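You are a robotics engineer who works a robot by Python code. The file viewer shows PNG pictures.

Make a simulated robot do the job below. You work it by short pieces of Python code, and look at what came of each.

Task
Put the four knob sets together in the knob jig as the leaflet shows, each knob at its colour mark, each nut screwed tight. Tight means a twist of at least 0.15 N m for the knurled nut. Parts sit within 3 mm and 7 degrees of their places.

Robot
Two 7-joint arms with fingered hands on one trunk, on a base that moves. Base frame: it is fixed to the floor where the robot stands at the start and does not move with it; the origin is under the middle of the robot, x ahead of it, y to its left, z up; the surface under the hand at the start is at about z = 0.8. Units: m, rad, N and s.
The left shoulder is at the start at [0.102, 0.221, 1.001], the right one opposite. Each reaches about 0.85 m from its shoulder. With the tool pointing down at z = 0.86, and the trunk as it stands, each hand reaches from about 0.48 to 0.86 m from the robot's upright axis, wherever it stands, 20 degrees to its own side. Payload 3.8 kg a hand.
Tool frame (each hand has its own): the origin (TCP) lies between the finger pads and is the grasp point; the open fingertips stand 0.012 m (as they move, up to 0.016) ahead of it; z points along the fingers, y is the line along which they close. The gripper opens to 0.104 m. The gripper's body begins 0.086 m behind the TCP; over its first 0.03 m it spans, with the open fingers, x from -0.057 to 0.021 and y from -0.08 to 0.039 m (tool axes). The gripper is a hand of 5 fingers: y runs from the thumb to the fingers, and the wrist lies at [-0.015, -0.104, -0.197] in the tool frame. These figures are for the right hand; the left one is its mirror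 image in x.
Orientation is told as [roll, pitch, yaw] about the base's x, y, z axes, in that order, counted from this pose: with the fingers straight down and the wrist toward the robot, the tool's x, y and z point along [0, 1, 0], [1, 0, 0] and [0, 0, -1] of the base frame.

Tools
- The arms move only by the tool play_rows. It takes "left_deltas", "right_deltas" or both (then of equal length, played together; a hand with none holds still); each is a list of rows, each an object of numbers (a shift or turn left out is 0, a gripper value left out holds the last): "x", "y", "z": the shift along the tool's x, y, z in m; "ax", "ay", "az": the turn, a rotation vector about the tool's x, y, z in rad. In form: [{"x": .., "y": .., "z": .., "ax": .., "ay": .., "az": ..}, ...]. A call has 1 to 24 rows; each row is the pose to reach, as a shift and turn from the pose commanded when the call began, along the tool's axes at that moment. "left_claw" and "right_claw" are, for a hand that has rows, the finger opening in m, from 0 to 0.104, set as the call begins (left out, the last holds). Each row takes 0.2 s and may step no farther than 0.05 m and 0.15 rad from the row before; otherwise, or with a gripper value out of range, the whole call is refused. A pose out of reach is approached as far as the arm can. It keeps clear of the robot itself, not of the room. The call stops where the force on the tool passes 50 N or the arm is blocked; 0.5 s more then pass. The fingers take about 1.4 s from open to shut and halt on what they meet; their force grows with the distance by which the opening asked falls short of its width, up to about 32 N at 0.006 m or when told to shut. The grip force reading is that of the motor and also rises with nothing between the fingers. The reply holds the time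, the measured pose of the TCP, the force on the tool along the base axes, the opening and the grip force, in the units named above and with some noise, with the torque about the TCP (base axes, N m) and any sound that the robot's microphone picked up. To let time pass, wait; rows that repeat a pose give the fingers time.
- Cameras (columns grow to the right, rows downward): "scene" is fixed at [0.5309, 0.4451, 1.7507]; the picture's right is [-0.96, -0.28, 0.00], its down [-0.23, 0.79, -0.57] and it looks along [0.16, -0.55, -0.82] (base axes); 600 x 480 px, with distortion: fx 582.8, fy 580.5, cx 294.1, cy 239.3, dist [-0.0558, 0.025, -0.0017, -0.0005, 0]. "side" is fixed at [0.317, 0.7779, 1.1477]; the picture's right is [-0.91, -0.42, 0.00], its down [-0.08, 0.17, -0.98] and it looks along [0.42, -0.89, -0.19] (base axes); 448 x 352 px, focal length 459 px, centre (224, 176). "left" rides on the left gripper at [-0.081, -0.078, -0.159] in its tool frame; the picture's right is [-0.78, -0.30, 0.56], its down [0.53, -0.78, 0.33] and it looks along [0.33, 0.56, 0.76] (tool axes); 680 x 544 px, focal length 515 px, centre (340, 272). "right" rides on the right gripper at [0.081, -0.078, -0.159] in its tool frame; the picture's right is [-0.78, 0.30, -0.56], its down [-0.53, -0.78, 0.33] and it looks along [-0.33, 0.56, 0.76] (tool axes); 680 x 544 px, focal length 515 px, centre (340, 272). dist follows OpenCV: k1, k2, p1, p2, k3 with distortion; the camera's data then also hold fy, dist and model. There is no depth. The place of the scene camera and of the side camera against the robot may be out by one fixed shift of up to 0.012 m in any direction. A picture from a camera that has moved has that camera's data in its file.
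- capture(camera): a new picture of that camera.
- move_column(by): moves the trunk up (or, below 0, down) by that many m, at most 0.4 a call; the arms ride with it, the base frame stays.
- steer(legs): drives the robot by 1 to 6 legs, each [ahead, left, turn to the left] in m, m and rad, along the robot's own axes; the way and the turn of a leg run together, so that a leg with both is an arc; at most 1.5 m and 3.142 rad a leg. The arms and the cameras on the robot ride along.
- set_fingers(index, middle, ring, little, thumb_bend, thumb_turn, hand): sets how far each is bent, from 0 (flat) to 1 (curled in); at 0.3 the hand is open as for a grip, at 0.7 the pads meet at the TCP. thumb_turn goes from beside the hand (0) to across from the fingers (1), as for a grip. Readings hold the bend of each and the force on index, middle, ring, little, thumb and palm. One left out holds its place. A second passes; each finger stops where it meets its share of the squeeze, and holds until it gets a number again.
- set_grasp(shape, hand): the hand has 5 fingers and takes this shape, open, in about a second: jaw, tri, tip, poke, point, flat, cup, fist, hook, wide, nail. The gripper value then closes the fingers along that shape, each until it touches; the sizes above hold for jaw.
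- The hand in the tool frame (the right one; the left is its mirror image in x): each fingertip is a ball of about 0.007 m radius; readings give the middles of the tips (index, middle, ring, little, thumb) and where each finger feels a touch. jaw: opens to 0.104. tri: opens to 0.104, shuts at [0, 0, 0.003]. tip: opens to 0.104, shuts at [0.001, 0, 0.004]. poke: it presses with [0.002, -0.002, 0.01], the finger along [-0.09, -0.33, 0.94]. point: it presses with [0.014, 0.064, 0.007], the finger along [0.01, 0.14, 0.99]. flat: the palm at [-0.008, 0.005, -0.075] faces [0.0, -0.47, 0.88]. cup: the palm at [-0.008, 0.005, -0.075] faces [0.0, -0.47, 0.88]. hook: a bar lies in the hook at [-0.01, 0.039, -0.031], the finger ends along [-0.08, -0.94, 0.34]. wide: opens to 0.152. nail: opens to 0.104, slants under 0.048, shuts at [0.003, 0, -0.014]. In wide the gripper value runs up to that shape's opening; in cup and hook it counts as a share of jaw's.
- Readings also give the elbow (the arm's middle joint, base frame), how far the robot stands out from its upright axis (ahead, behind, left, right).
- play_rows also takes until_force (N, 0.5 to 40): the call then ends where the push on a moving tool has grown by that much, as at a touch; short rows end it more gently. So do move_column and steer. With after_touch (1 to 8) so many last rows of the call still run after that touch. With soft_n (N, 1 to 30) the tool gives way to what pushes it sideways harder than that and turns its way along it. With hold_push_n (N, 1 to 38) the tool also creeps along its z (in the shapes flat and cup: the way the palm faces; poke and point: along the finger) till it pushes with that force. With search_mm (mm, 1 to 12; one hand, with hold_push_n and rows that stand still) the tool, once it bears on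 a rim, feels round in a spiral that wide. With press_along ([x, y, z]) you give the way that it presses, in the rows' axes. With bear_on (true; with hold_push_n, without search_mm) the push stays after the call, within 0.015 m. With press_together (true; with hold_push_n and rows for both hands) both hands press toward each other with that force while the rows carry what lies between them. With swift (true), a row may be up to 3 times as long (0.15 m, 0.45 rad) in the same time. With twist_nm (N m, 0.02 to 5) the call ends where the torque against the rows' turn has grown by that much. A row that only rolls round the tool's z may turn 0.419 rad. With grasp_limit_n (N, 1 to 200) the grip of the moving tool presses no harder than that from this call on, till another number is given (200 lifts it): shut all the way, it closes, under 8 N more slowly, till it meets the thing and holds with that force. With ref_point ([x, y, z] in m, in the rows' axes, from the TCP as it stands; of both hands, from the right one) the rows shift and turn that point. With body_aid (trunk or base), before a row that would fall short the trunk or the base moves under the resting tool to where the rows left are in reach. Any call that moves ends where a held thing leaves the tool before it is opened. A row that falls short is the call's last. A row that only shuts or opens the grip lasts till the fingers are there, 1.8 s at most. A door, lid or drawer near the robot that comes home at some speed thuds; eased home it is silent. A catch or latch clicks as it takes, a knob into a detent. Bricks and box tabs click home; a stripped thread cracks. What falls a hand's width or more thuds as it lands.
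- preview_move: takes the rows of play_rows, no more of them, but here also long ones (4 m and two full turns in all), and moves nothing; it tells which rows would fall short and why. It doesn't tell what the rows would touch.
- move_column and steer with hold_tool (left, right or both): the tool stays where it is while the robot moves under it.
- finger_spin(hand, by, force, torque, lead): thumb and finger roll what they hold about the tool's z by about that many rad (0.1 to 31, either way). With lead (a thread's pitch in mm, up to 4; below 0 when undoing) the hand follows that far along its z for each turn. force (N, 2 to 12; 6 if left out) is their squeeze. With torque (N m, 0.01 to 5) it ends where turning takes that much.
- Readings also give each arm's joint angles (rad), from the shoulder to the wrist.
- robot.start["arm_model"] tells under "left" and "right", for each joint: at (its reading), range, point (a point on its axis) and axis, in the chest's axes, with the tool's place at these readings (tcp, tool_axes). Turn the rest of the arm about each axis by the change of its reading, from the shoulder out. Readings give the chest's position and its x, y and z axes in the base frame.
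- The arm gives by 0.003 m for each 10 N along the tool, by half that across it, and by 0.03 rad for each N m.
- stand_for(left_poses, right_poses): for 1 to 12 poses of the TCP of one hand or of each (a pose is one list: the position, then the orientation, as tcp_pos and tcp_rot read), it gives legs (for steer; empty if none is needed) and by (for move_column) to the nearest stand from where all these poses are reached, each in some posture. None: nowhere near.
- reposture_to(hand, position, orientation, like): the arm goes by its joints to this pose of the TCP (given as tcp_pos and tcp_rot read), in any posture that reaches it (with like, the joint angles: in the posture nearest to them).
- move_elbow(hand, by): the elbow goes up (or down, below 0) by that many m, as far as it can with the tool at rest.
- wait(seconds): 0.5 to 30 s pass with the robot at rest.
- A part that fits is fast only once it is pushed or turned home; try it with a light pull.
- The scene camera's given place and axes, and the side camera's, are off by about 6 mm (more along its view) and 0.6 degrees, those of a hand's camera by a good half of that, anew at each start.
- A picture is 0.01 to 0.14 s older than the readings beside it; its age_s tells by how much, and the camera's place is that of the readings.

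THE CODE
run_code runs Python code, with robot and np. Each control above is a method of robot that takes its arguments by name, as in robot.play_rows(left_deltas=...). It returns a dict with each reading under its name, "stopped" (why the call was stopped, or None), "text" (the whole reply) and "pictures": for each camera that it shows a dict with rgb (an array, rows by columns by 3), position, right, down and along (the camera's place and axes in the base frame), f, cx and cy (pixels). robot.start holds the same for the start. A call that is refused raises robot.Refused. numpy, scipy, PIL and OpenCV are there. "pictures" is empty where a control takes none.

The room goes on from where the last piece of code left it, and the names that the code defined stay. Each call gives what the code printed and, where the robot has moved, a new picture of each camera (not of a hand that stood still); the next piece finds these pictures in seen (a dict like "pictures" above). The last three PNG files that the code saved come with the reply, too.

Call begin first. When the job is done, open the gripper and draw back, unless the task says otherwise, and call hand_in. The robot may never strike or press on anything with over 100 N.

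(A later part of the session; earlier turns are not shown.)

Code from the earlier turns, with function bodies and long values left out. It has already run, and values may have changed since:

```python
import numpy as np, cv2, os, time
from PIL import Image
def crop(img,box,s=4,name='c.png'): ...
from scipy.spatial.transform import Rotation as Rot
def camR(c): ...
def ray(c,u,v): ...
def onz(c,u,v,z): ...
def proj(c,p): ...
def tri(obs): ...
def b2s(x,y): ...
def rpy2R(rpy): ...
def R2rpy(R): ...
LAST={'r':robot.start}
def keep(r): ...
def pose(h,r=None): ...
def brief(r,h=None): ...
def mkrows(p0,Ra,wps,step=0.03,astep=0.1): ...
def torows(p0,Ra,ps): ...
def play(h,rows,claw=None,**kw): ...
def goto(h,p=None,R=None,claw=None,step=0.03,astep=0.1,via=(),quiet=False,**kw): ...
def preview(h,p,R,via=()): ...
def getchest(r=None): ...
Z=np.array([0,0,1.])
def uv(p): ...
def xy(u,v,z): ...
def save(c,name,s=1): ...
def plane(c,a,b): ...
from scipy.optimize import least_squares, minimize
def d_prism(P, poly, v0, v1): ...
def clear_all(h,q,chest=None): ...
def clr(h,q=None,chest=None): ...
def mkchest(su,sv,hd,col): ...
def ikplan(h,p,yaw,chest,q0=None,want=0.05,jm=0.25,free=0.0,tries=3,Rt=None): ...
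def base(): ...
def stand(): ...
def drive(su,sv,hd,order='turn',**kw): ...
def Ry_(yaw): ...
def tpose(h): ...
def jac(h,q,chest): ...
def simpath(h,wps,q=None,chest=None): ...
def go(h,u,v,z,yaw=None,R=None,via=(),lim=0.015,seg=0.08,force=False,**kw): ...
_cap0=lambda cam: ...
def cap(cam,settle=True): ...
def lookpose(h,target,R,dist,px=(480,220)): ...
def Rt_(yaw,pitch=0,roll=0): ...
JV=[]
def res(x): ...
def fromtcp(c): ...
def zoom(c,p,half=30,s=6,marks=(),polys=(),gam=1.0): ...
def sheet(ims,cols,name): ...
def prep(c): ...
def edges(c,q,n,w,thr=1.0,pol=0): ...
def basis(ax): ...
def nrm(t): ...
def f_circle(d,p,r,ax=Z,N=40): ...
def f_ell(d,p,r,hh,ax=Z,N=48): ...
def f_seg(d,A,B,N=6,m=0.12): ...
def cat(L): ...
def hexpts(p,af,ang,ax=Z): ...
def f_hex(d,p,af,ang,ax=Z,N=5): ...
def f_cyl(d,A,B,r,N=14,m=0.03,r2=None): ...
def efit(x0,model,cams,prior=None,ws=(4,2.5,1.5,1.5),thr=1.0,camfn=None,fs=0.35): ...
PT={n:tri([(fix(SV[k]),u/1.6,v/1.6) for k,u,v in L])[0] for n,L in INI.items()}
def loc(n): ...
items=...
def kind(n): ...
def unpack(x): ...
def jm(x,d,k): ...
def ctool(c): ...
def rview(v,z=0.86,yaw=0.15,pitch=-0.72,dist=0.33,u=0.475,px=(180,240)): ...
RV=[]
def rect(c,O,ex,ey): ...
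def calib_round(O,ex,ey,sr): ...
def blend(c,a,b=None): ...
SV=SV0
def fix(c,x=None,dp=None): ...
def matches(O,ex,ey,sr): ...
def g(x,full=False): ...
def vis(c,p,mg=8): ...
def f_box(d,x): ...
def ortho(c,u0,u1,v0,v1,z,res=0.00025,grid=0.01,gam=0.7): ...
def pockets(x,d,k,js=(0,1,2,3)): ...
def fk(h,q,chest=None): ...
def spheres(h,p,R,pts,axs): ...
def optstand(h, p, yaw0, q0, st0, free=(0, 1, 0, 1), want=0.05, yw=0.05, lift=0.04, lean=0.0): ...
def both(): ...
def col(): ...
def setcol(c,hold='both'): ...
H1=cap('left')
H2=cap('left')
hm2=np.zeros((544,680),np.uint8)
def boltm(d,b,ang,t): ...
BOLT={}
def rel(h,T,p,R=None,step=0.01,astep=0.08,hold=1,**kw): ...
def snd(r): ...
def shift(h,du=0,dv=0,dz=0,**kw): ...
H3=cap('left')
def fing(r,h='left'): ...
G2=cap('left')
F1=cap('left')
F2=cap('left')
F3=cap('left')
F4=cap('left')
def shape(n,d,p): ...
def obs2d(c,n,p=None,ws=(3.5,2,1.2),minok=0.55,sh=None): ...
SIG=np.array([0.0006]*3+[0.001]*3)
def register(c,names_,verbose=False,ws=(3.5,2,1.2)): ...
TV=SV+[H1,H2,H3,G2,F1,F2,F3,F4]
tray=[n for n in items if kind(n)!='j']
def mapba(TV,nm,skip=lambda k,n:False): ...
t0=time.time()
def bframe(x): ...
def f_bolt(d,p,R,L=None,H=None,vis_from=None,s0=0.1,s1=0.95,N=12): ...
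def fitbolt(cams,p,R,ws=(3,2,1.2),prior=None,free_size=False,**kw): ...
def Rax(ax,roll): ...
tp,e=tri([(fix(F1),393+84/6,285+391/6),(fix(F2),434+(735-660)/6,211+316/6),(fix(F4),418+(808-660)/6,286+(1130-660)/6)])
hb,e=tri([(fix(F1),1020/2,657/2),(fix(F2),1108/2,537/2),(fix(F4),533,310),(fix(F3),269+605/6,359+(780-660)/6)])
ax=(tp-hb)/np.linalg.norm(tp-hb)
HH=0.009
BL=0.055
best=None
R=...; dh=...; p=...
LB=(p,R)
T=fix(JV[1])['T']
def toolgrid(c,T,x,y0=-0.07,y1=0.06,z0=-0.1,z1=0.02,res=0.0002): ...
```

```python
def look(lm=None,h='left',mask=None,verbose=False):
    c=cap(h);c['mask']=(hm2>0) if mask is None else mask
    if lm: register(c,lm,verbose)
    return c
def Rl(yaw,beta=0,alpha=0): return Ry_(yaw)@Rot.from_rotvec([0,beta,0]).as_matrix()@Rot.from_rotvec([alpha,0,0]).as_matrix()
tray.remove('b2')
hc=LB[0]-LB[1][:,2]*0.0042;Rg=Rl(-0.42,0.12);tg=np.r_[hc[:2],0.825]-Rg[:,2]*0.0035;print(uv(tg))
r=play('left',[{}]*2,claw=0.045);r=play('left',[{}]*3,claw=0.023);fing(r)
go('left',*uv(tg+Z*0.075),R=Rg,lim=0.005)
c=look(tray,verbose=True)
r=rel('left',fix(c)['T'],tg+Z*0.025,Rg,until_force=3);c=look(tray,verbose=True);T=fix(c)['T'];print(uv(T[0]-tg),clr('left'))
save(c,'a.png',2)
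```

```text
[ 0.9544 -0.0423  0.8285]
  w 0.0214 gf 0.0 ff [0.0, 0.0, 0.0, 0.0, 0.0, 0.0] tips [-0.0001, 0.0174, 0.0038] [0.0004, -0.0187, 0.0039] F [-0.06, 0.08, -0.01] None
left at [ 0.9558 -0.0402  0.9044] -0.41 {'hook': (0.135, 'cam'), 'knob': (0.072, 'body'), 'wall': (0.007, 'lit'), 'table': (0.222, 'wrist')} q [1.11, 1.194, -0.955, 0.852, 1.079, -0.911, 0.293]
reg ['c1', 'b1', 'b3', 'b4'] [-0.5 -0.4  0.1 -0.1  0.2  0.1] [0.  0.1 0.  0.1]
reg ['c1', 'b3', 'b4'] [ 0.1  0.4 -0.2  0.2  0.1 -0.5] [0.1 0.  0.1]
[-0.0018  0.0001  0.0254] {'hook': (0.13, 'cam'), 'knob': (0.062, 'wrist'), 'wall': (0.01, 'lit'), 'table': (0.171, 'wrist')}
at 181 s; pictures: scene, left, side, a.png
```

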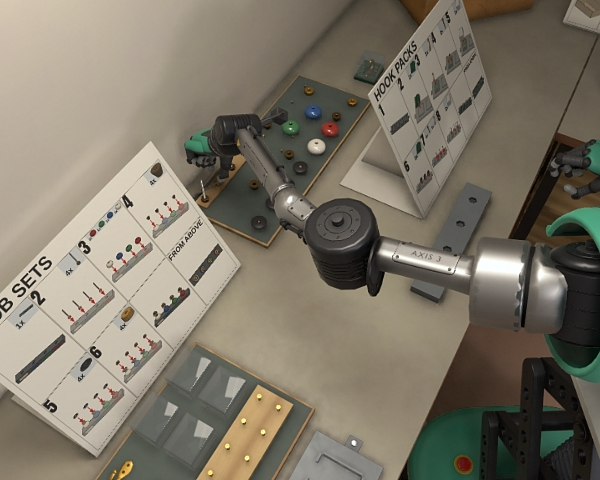

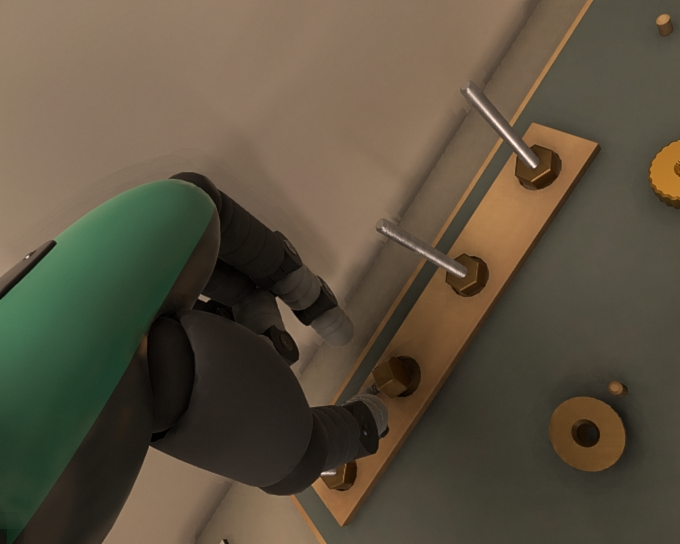

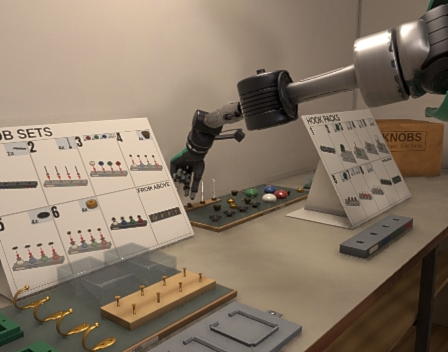

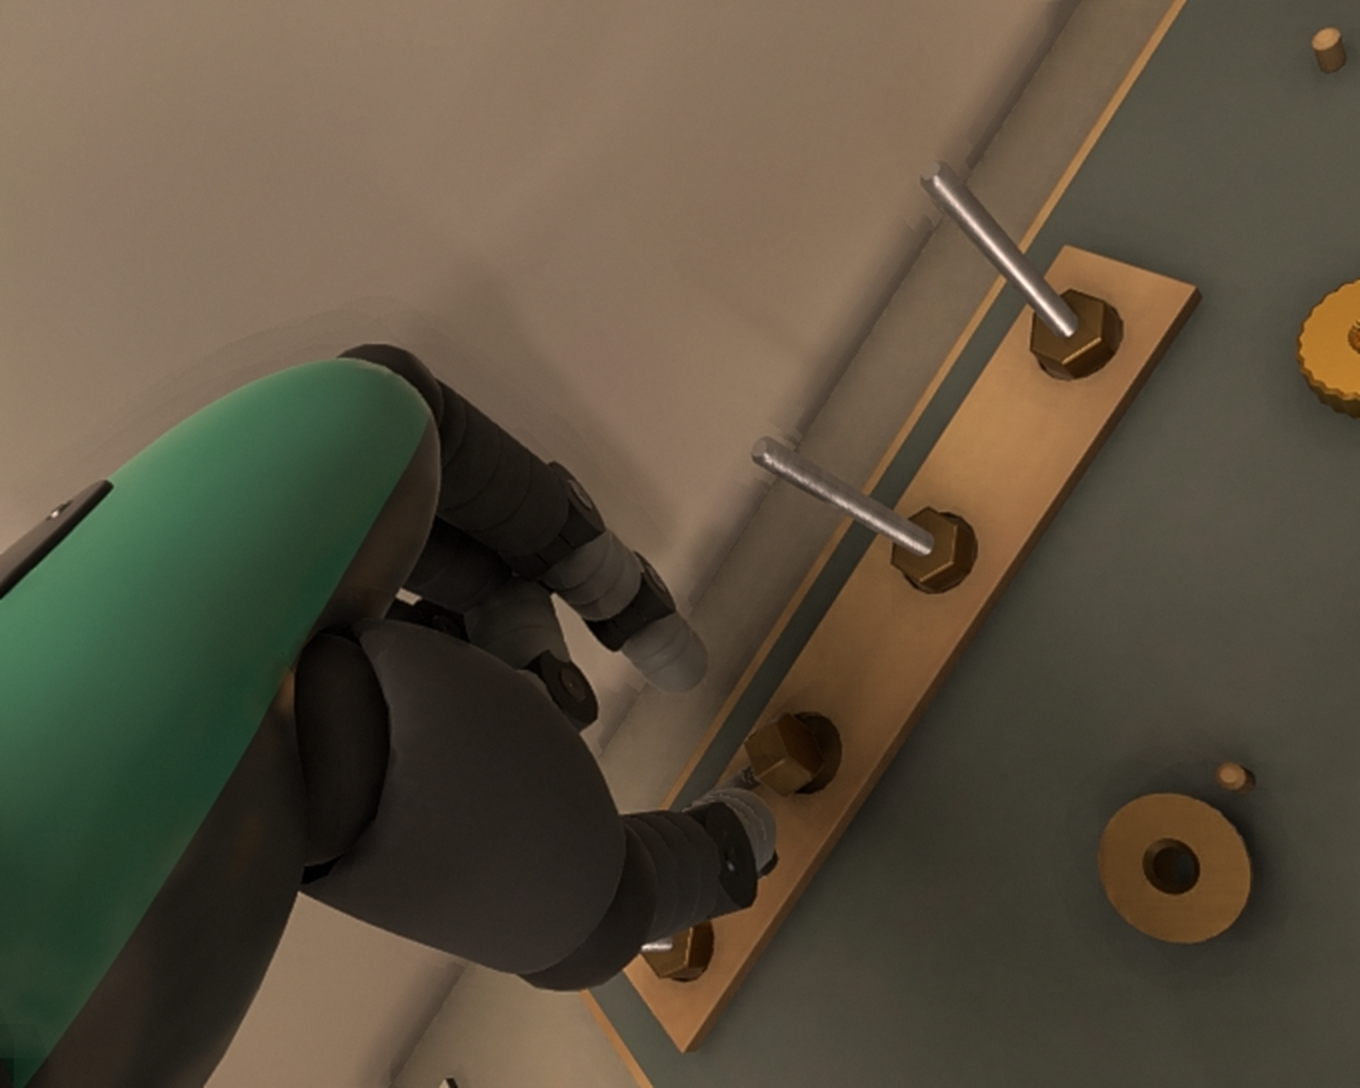

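```python
r=rel('left',T,tg+Z*0.010,Rg,until_force=3);c=look(tray,verbose=True);T=fix(c)['T'];print(uv(T[0]-tg))
r=rel('left',T,tg+Z*0.001,Rg,step=0.003,until_force=2);c=look(tray,verbose=True);T=fix(c)['T'];print(uv(T[0]-tg));fing(LAST['r'])
tips=[T[0]+T[1]@t for t in c['tips'][[0,4]]]
Image.fromarray(zoom(c,T[0],70,6,marks=[T[0]+T[1][:,2]*0.0035],polys=[f_bolt(fix(c),*LB)[0]],gam=0.6)).save('a.png')
```

```text
reg ['c1', 'b3', 'b4'] [-0.2 -0.7 -0.1 -0.  -0.1  0.6] [0.1 0.2 0. ]
[ 0.001  -0.0002  0.0094]
reg ['c1', 'b3', 'b4'] [-0.5  0.5 -0.1  0.1 -0.1  0. ] [0.1 0.3 0.1]
[-0.      0.0007  0.0007]
  w 0.0208 gf 0.1 ff [0.0, 0.1, 0.0, 0.0, 0.0, 0.1] tips [-0.0001, 0.0174, 0.0038] [0.0004, -0.0187, 0.0039] F [0.2, -0.17, 0.35] None
at 184 s; pictures: scene, left, side, a.png
```

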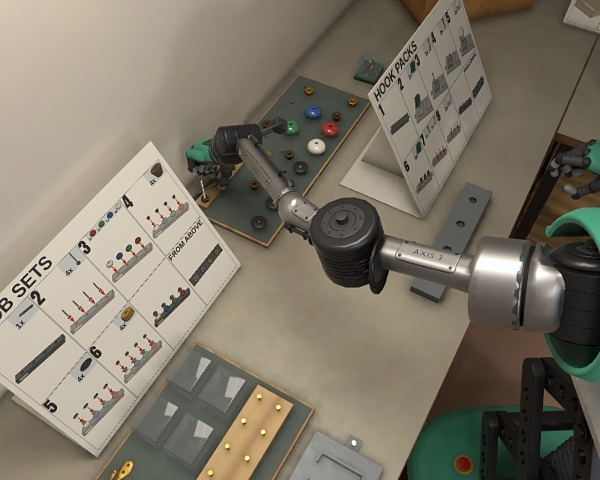

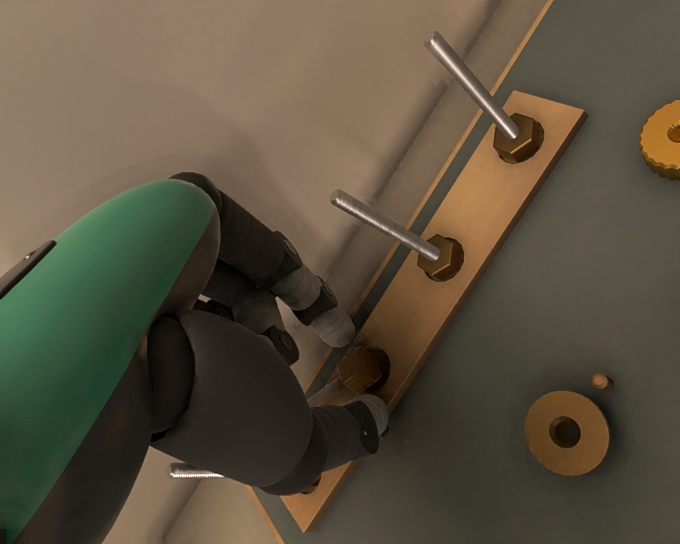

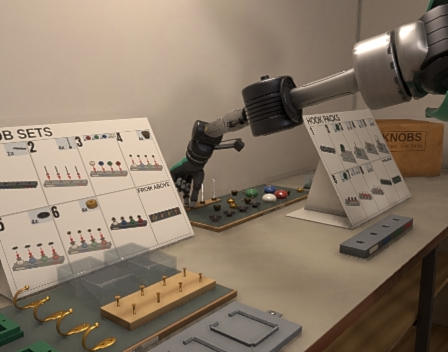

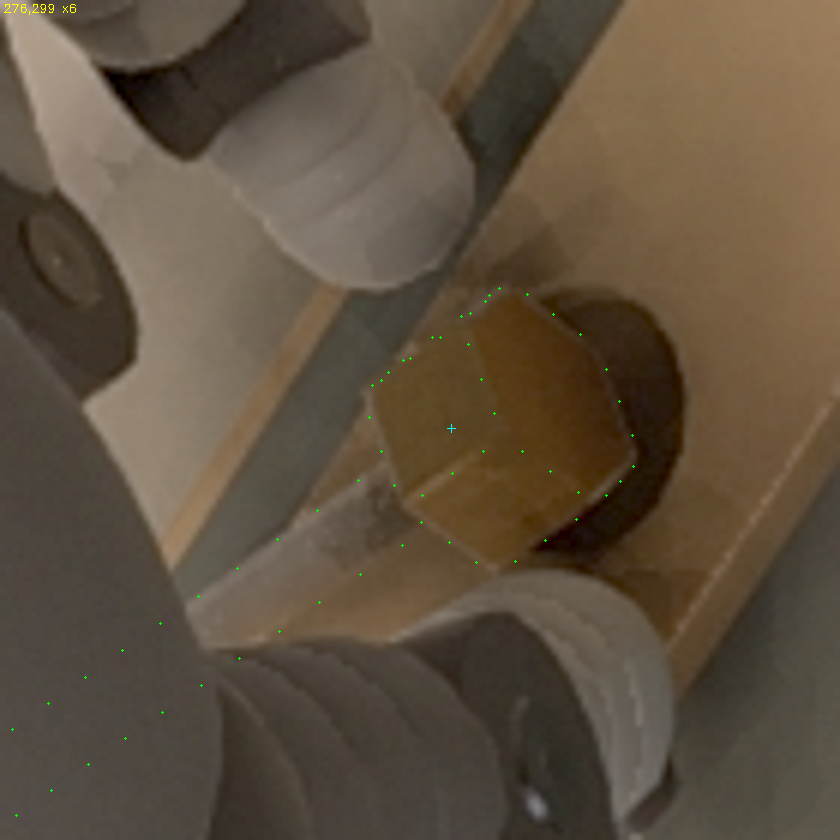

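```python
z0=pose('left')[0][2]
r=rel('left',T,tg-Z*0.003,Rg,step=0.0005,until_force=1.5);fing(r);print(pose('left')[0][2]-z0)
r=keep(robot.wait(seconds=0.5));fing(r)
```

```text
STOP stopped in row 8 (left hand): the force on the tool changed by as much as was asked; the commanded pose now lies on the row's line, as far along as the tool got
  w 0.0208 gf 0.1 ff [0.0, 0.1, 0.0, 0.0, 0.8, 0.1] tips [-0.0001, 0.0174, 0.0038] [-0.0001, -0.0199, 0.0027] F [-0.4, -0.4, 1.0] stopped in row 8 (left hand): the force on the tool changed by as much as was asked; the commanded pose now lies on the row's line, as far along as the tool got
-0.0008999999999999009
  w 0.0208 gf 0.0 ff [0.0, 0.1, 0.0, 0.0, 1.0, 0.0] tips [-0.0001, 0.0174, 0.0038] [-0.0004, -0.0189, 0.0027] F [0.18, -0.11, 1.06] None
at 187 s; pictures: scene, side
```

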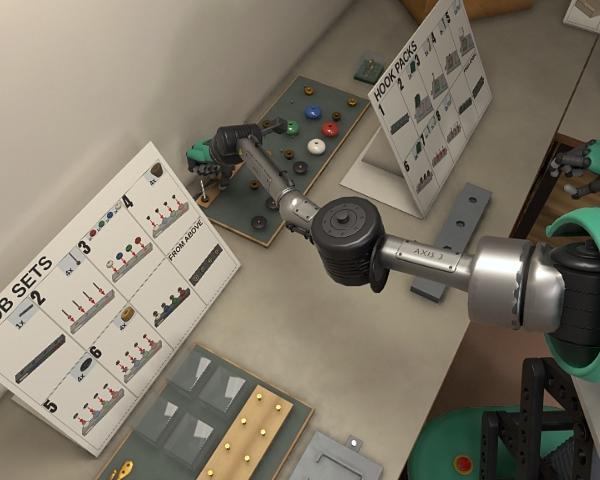

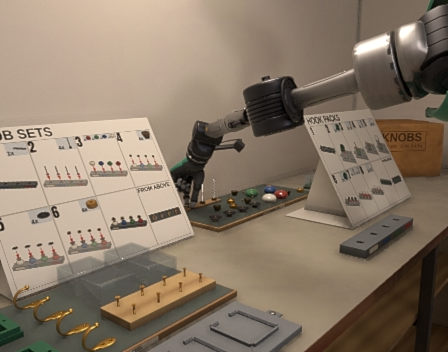

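```python
r=play('left',[{}]*4,claw=0.0,grasp_limit_n=4);fing(r)
r=keep(robot.wait(seconds=1.0));fing(r)
c1=look();print(LAST['r']['text'][:900])
Image.fromarray(zoom(c1,(346,369),70,6,gam=0.6)).save('a.png')
```

```text
w 0.0044 gf 4.1 ff [4.5, 0.1, 0.1, 0.0, 7.0, 0.0] tips [-0.0006, 0.0114, 0.0036] [-0.0006, -0.0093, 0.0042] F [-2.08, 1.03, 3.38] None
  w 0.0043 gf 4.0 ff [4.6, 0.0, 0.0, 0.0, 7.1, 0.1] tips [-0.0006, 0.0114, 0.0036] [-0.0006, -0.0093, 0.0042] F [-1.99, 0.48, 4.05] None
time_s: 189.9
left_tcp_pos: [0.9138, -0.2736, 0.8311]
left_tcp_rot: [0.117, 0.0, -0.666]
left_force: [-2.8, 1.2, 3.7]
left_mean force: [-1.68, 0.32, 4.12]
left_moment: [0.01, 0.03, 0.04]
left_width: 0.0043
left_finger_force: 3.8
left_shape: tip
left_bend: [0.66, 0.99, 1.0, 1.0, 0.7, 1.0]
left_finger forces: [4.7, 0.1, 0.0, 0.1, 7.0, 0.0]
left_fingertips: [[-0.0006, 0.0114, 0.0036], [0.0088, -0.0029, -0.0555], [0.0252, -0.0058, -0.0627], [0.0367, -0.007, -0.0681], [-0.0006, -0.0093, 0.0042]]
left_touch: [[-0.0007, 0.0067, 0.0062], -, -, -, [0.0002, -0.0074, 0.0077]]
left_joint angles: [1.012, 1.084, -0.953, 0.7, 1.091, -0.749, 0.262]
left_elbow: [0.588, -0.0051, 1.1022]
right_tcp_pos: [0.2596, -0.3815, 0.9017]
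right_tcp_rot: [0.001, -0.725, -0.094]
right_force: [-0.2, 0.6, -0.6]
right_mean force: [-0.14, -0.09, -0.16]
right_moment: [-0.03, 0.0, 0.02]
right_width: 0.0291
right_finger_force
at 190 s; pictures: scene, left, side, a.png
```

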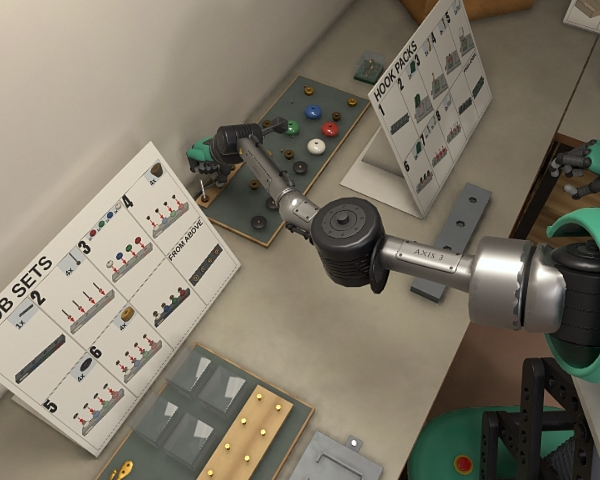

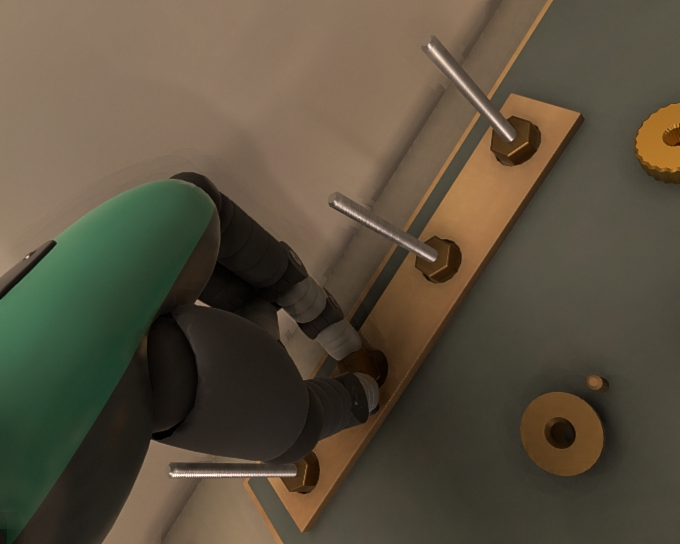

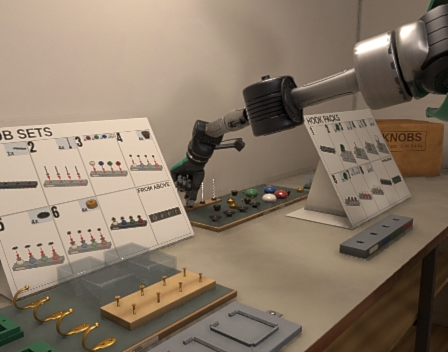

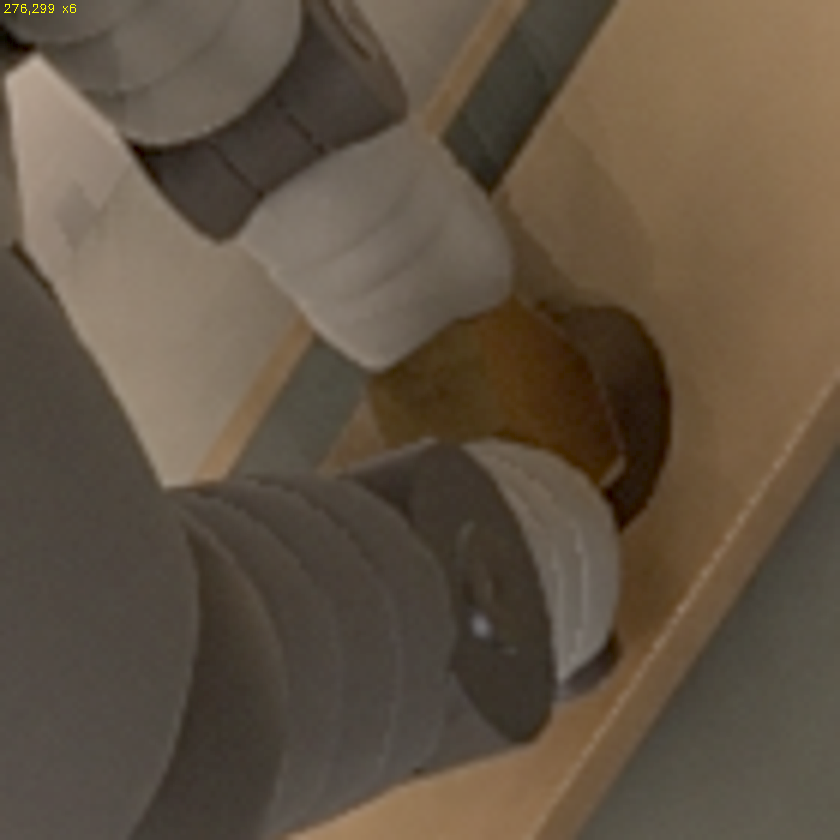

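```python
def fing(r,h='left'):
    print('  w',r[h+'_width'],'gf',r[h+'_finger_force'],'ff',r[h+'_finger forces'],'tips',r[h+'_fingertips'][0],r[h+'_fingertips'][4],'touch',[t for t in r.get(h+'_touch',[]) if t is not None and not isinstance(t,str)],'F',r.get(h+'_mean force',r[h+'_force']),(r['stopped'] or '')[:90]);snd(r)
r=shift('left',dz=0.004,step=0.001);fing(r);c2=look();fing(LAST['r'])
r=shift('left',dz=0.006,step=0.001);fing(r);c3=look();fing(LAST['r'])
sheet([zoom(c,(346,369),70,5,gam=0.6) for c in (c2,c3)],2,'a.png')
```

```text
w 0.0031 gf 3.8 ff [3.3, 0.0, 0.0, 0.0, 4.8, 0.0] tips [-0.0006, 0.0114, 0.0036] [0.0, -0.0088, 0.004] touch [[-0.0011, 0.0069, 0.0054], [-0.0004, -0.0052, 0.0063]] F [-2.1, 0.4, 2.0] 
  w 0.003 gf 4.3 ff [3.3, 0.0, 0.0, 0.0, 4.8, 0.0] tips [-0.0006, 0.0114, 0.0036] [0.0, -0.0088, 0.004] touch [[-0.0007, 0.0053, 0.0061], [0.0001, -0.0051, 0.0066]] F [-1.37, 0.94, 1.64] 
  w 0.0 gf 3.1 ff [0.0, 0.0, 0.0, 0.0, 0.0, 0.0] tips [-0.0023, 0.0053, 0.0038] [-0.0001, -0.0054, 0.0033] touch [] F [-0.7, -0.6, 1.8] 
  w 0.0 gf 3.7 ff [0.1, 0.1, 0.0, 0.0, 0.0, 0.0] tips [-0.0023, 0.0053, 0.0038] [-0.0001, -0.0054, 0.0033] touch [] F [-0.4, -0.39, 2.48]
at 194 s; pictures: scene, left, side, a.png
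```

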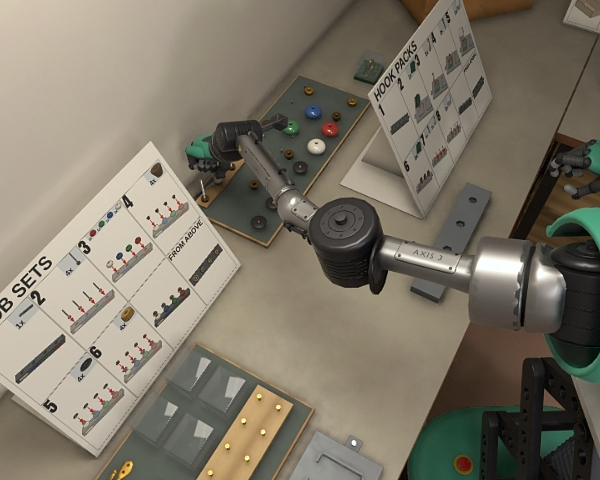

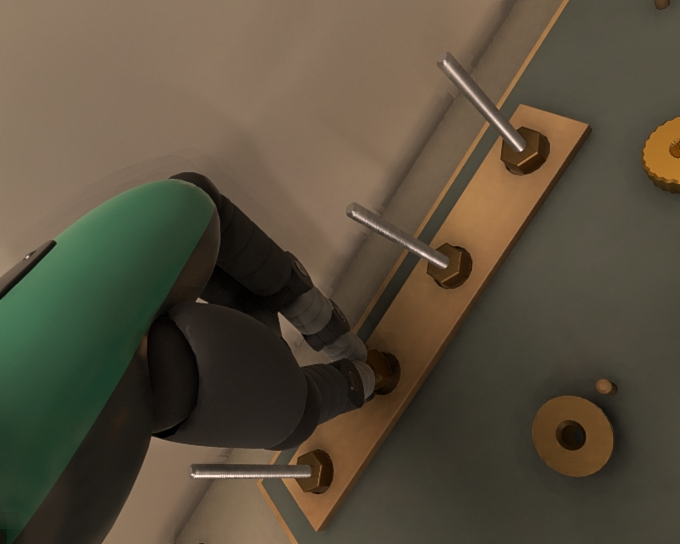

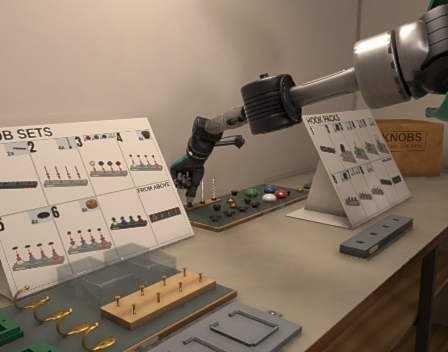

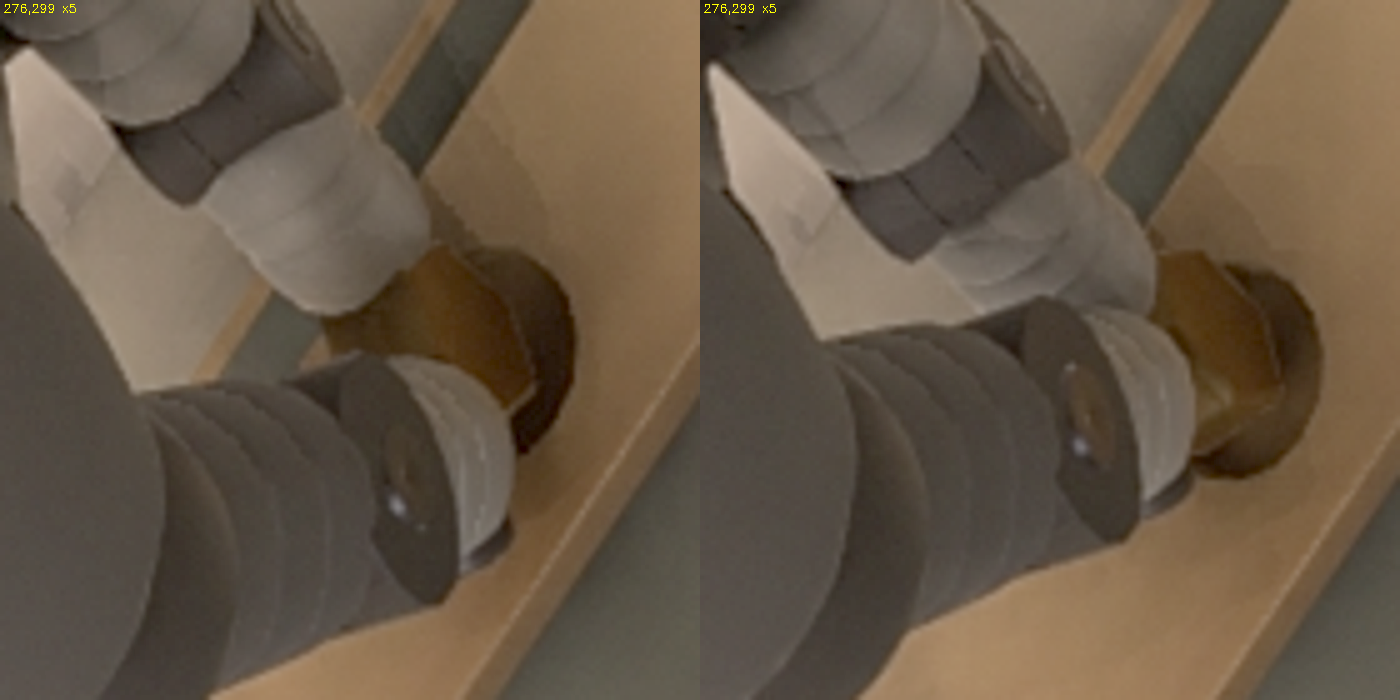

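```python
for c in (c1,c2,c3): register(c,tray);print(uv(fix(c)['T'][0]),uv(c['tp']))
r=keep(robot.wait(seconds=1.5));fing(r);print(r['left_moment'])
r=play('left',[{}]*3,claw=0.023);fing(r)
for i in range(2):
    r=shift('left',dz=0.012,step=0.004);r=keep(robot.wait(seconds=1.0));fing(r)
c=look(tray,verbose=True)
Image.fromarray(zoom(c,LB[0],70,6,polys=[f_bolt(fix(c),*LB)[0]],gam=0.6)).save('a.png')
```

```text
[ 0.9533 -0.0427  0.83  ] [ 0.9529 -0.0427  0.8311]
[ 0.9534 -0.0425  0.8318] [ 0.9528 -0.0428  0.8317]
[ 0.9537 -0.0425  0.8377] [ 0.9541 -0.0436  0.8379]
  w 0.0 gf 3.8 ff [0.0, 0.1, 0.1, 0.1, 0.1, 0.0] tips [-0.0023, 0.0053, 0.0038] [-0.0001, -0.0054, 0.0033] touch [] F [-0.26, -0.26, 2.6] 
[0.01, -0.04, -0.01]
  w 0.0241 gf 0.1 ff [0.0, 0.0, 0.1, 0.0, 0.0, 0.0] tips [-0.0002, 0.0196, 0.0036] [-0.0004, -0.0202, 0.0032] touch [] F [0.28, -0.21, 0.65] 
  w 0.0241 gf 0.1 ff [0.0, 0.0, 0.0, 0.0, 0.1, 0.0] tips [-0.0002, 0.0196, 0.0036] [-0.0004, -0.0202, 0.0032] touch [] F [0.3, -0.01, -0.05] 
  w 0.0241 gf 0.1 ff [0.0, 0.1, 0.0, 0.0, 0.0, 0.0] tips [-0.0002, 0.0196, 0.0036] [-0.0004, -0.0202, 0.0032] touch [] F [-0.12, -0.13, 0.19] 
reg ['c1', 'b3', 'b4'] [-0.5 -0.5 -0.  -0.2  0.   0.3] [0.  0.2 0.1]
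at 202 s; pictures: scene, left, side, a.png
```

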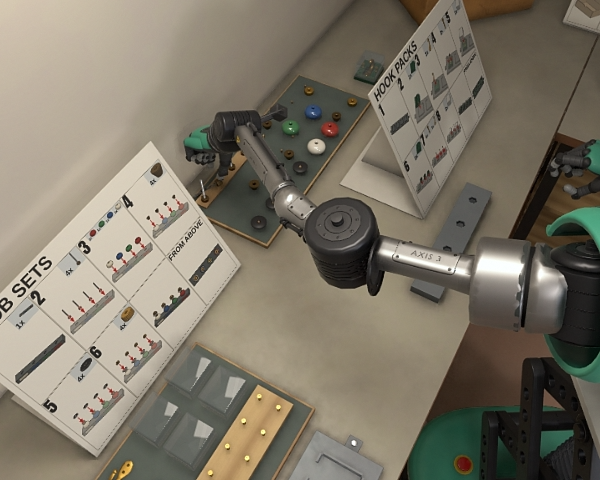

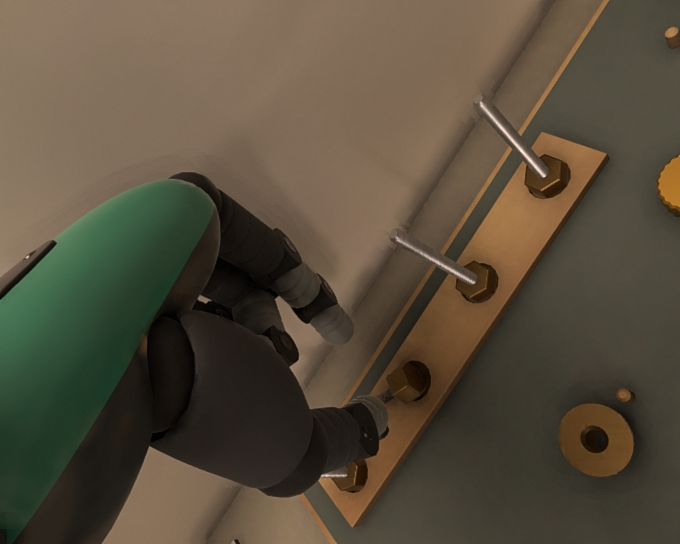

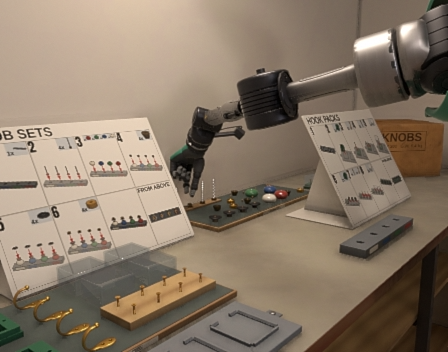

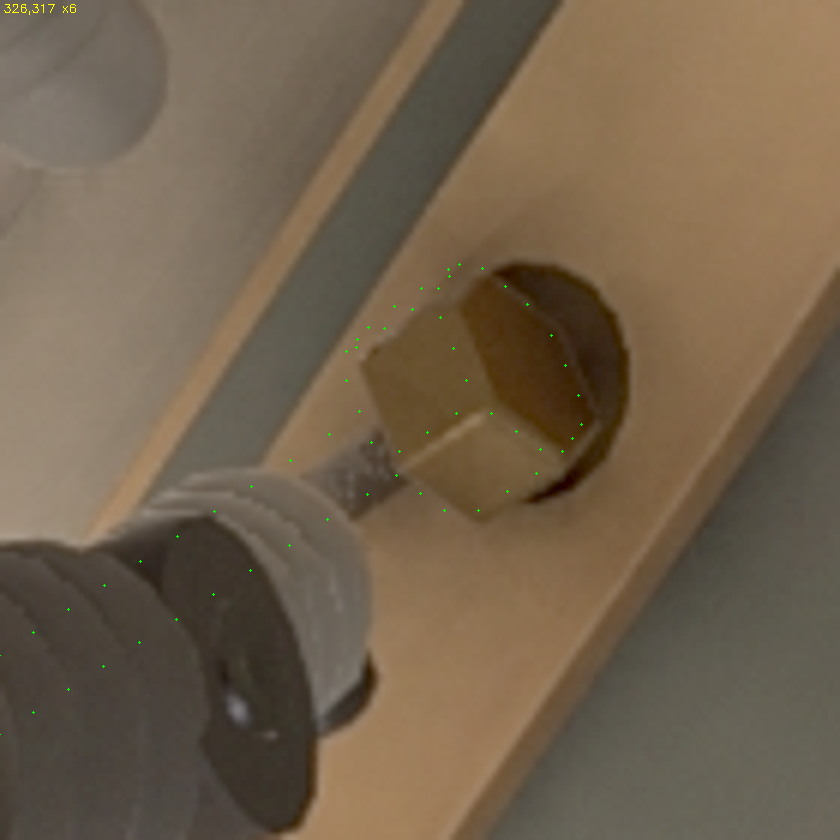

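```python
r=shift('left',dz=0.06,step=0.02)
go('left',0.49,-0.17,0.895,-1.42,via=[(0.85,-0.03,0.96,-0.45),(0.66,-0.03,0.98,-0.9),(0.52,-0.12,0.95,-1.35)])
p,R=rview(-0.17,0.92,0.15,-0.92,0.31);go('right',*p,R=R)
ims=[];SHP={}
for sh,wl in (('nail',(0.026,0.014,0.003)),('tri',(0.039,0.02,0.002))):
    r=keep(robot.set_grasp(shape=sh,hand='left'))
    for w in wl:
        r=play('left',[{}]*4,claw=w);a,b=both();SHP[sh,w]=(a,b);print(sh,w,LAST['r']['left_width'],a['tips'].tolist())
        T=fix(a)['T'];ims.append(toolgrid(b,T,0.0,-0.07,0.07,-0.09,0.02,0.0003))
print(T[1].T@(fix(b)['position']-T[0]))
sheet(ims,3,'a.png');sheet([zoom(SHP[k][0],(335,360),70,3,gam=0.6) for k in SHP],3,'b.png')
```

```text
left at [ 0.4904 -0.1709  0.8935] -1.416 {'hook': (0.062, 'lit'), 'knob': (0.315, 'elbow'), 'wall': (0.386, 'elbow'), 'table': (0.21, 'wrist')} q [0.819, 1.525, -1.052, 2.353, 0.923, -0.803, 0.649]
right at [ 0.3518 -0.2549  0.9312] 0.153 {'hook': (0.215, 'tip'), 'knob': (0.562, 'tip'), 'wall': (0.641, 'tip'), 'table': (0.076, 'wrist')} q [0.456, 0.73, -0.937, 2.042, 1.976, -0.197, -1.265]
nail 0.026 0.025 [[-0.0017, 0.0199, -0.0128], [0.0093, -0.004, -0.0472], [0.025, -0.007, -0.0552], [0.0363, -0.0086, -0.0616], [-0.0021, -0.0207, -0.0149]]
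nail 0.014 0.0146 [[-0.0038, 0.0143, -0.0138], [0.0093, -0.004, -0.0472], [0.025, -0.007, -0.0552], [0.036, -0.0084, -0.0617], [-0.003, -0.0151, -0.0155]]
nail 0.003 0.003 [[-0.0043, 0.0097, -0.0144], [0.0082, -0.0041, -0.0465], [0.0245, -0.0073, -0.055], [0.0358, -0.0074, -0.0615], [-0.003, -0.0098, -0.0152]]
tri 0.039 0.0391 [[-0.0085, 0.0254, 0.0043], [0.0094, 0.0274, 0.0039], [0.0243, -0.0075, -0.0558], [0.0357, -0.0085, -0.0619], [-0.0006, -0.0268, 0.0029]]
tri 0.02 0.0179 [[-0.01, 0.0167, 0.0047], [0.0083, 0.0171, 0.0047], [0.025, -0.0075, -0.0555], [0.0355, -0.0083, -0.0618], [0.0011, -0.0183, 0.0019]]
tri 0.002 0.0003 [[-0.0087, 0.0058, 0.004], [0.0091, 0.0051, 0.0034], [0.0251, -0.0065, -0.0613], [0.0371, -0.0072, -0.0686], [-0.0002, -0.0031, 0.0028]]
[-0.324  -0.017  -0.0746]
at 229 s; pictures: scene, right, left, side, a.png, b.png
```

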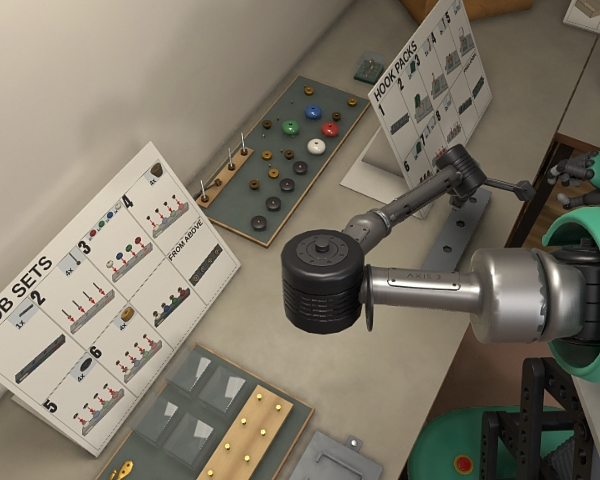

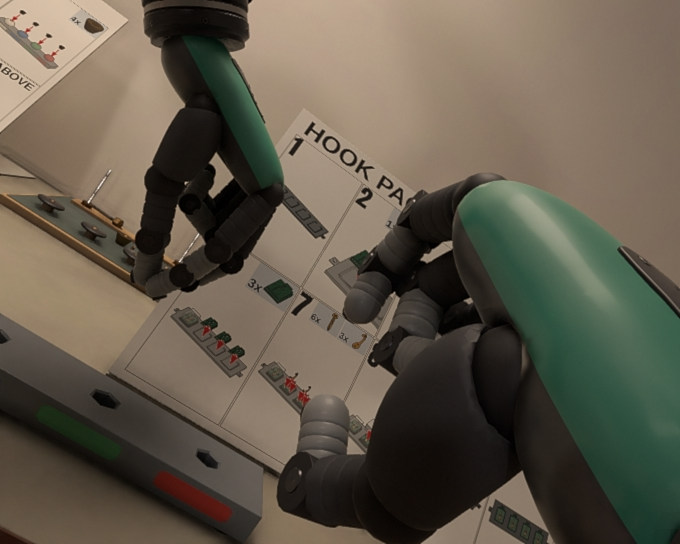

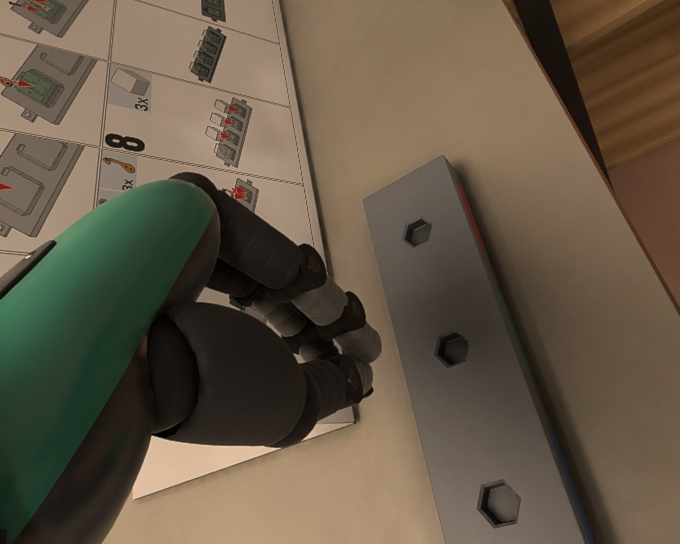

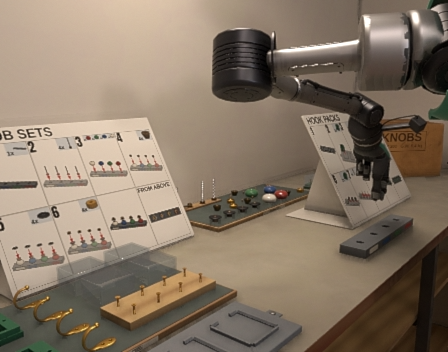

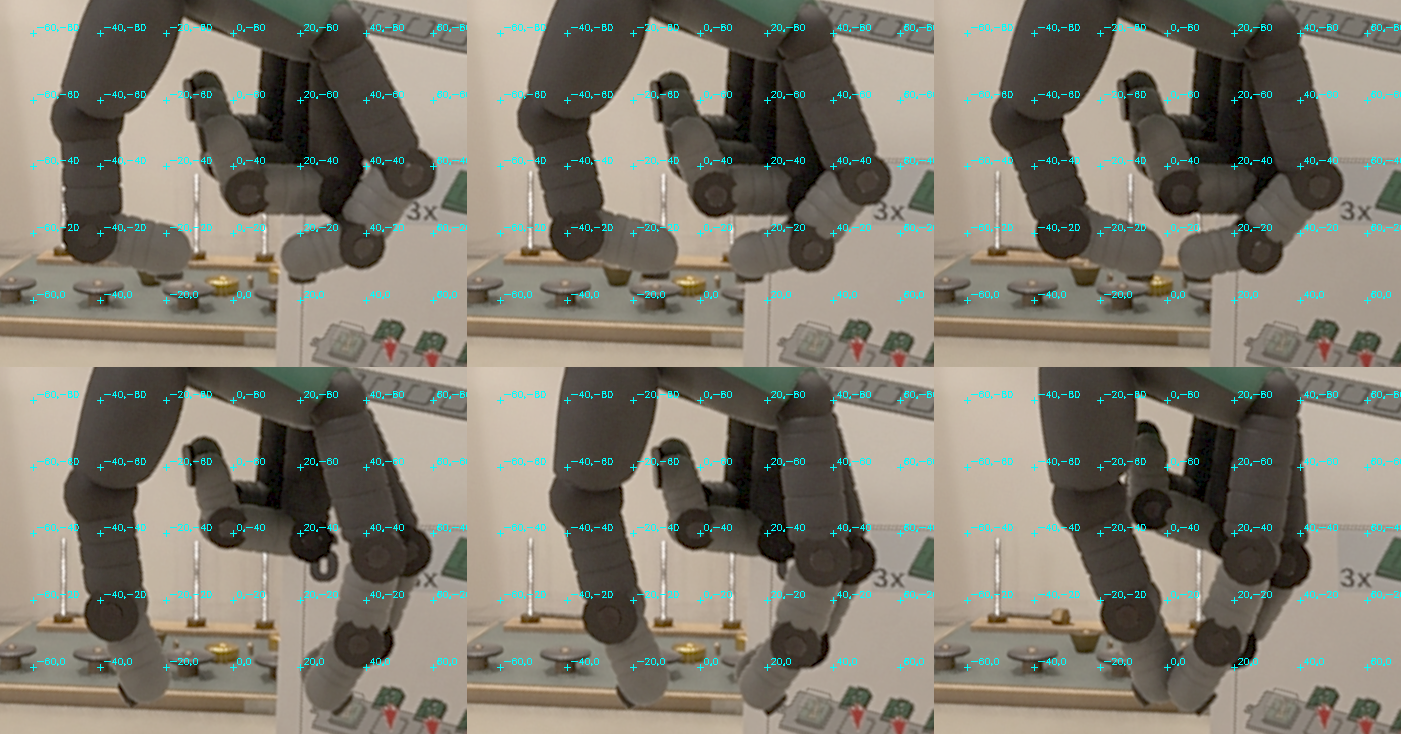

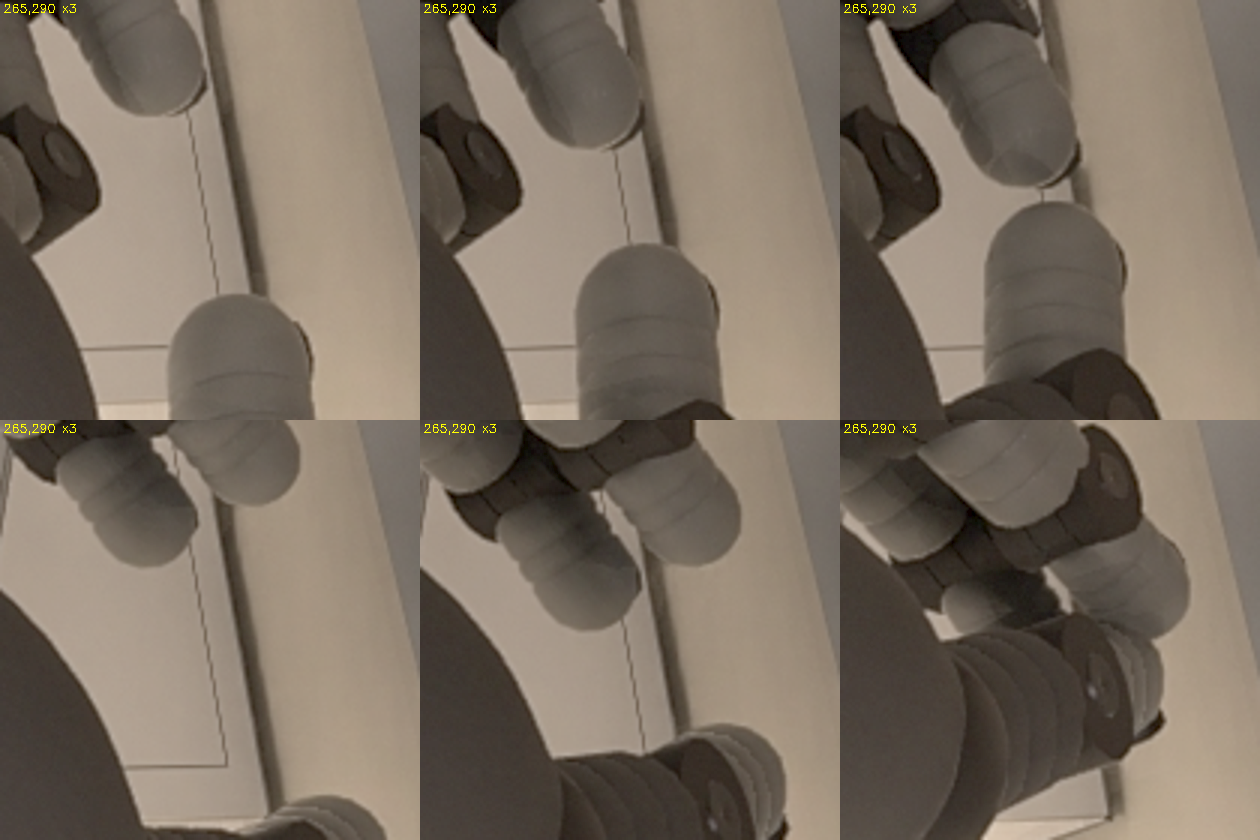

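```python
r=keep(robot.set_grasp(shape='tip',hand='left'));r=play('left',[{}]*4,claw=0.02)
go('left',0.64,-0.04,0.83,-1.0,via=[(0.52,-0.10,0.93,-1.35),(0.64,-0.04,0.9,-1.0)])
r=shift('left',dz=-0.025,step=0.002,until_force=4);print(tpose('left'))
def probe(tag,sec=1.0):
    r=keep(robot.wait(seconds=sec));p,R=pose('left');F=R.T@np.array(r['left_mean force'])
    print(tag,'p',np.round(uv(p),4),'Ftool',np.round(F,2),'ff',r['left_finger forces'][0],r['left_finger forces'][4],r['left_fingertips'][0],r['left_fingertips'][4])
probe('touch')
for i in range(5):
    r=play('left',[dict(x=0.0015)]*2);probe(f'x{i}')
probe('wait',4);probe('wait',4)
r=shift('left',dz=0.02)
```

```text
left at [ 0.6401 -0.039   0.8293] -1.001 {'hook': (0.098, 'idx'), 'knob': (0.168, 'lit'), 'wall': (0.309, 'lit'), 'table': (0.142, 'wrist')} q [0.869, 1.847, -1.426, 2.131, 0.74, -0.393, 0.927]
STOP stopped in row 12 (left hand): the force on the tool changed by as much as was asked; the commanded pose now lies on the row's line, as far along as the tool got
(array([ 0.6407, -0.0388,  0.8135]), np.float64(-1.0009085754687994))
touch p [ 0.6426 -0.0376  0.8119] Ftool [-0.22  0.14 -0.62] ff 0.0 0.1 [0.0001, 0.0172, 0.0025] [0.0006, -0.0173, 0.0024]
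x0 p [ 0.6433 -0.0378  0.8127] Ftool [-0.1   0.09  0.02] ff 0.0 0.0 [-0.0004, 0.0168, 0.0046] [0.0006, -0.0173, 0.0024]
x1 p [ 0.6445 -0.0376  0.8116] Ftool [ 0.03  0.34 -0.56] ff 1.2 0.1 [-0.0004, 0.0168, 0.0046] [0.0006, -0.0173, 0.0024]
x2 p [ 0.6444 -0.0374  0.8118] Ftool [-0.23  0.23 -0.75] ff 0.0 0.0 [-0.0009, 0.0173, 0.0028] [0.0006, -0.0173, 0.0024]
x3 p [ 0.6466 -0.0354  0.812 ] Ftool [-0.19  0.12 -1.57] ff 1.4 0.0 [-0.0001, 0.0168, 0.0044] [0.0006, -0.0173, 0.0024]
x4 p [ 0.648  -0.0355  0.8112] Ftool [-0.16  0.46 -1.69] ff 0.2 0.6 [0.0007, 0.016, 0.0022] [0.0006, -0.0173, 0.0024]
wait p [ 0.6478 -0.036   0.8121] Ftool [ 0.   -0.02 -1.63] ff 1.2 0.9 [-0.0001, 0.0172, 0.0052] [0.0, -0.0172, 0.0042]
wait p [ 0.6478 -0.0356  0.8119] Ftool [-0.02 -0.13 -1.85] ff 0.4 2.2 [0.0003, 0.0169, 0.0044] [0.0, -0.0181, 0.0024]
at 260 s; pictures: scene, left, side
```

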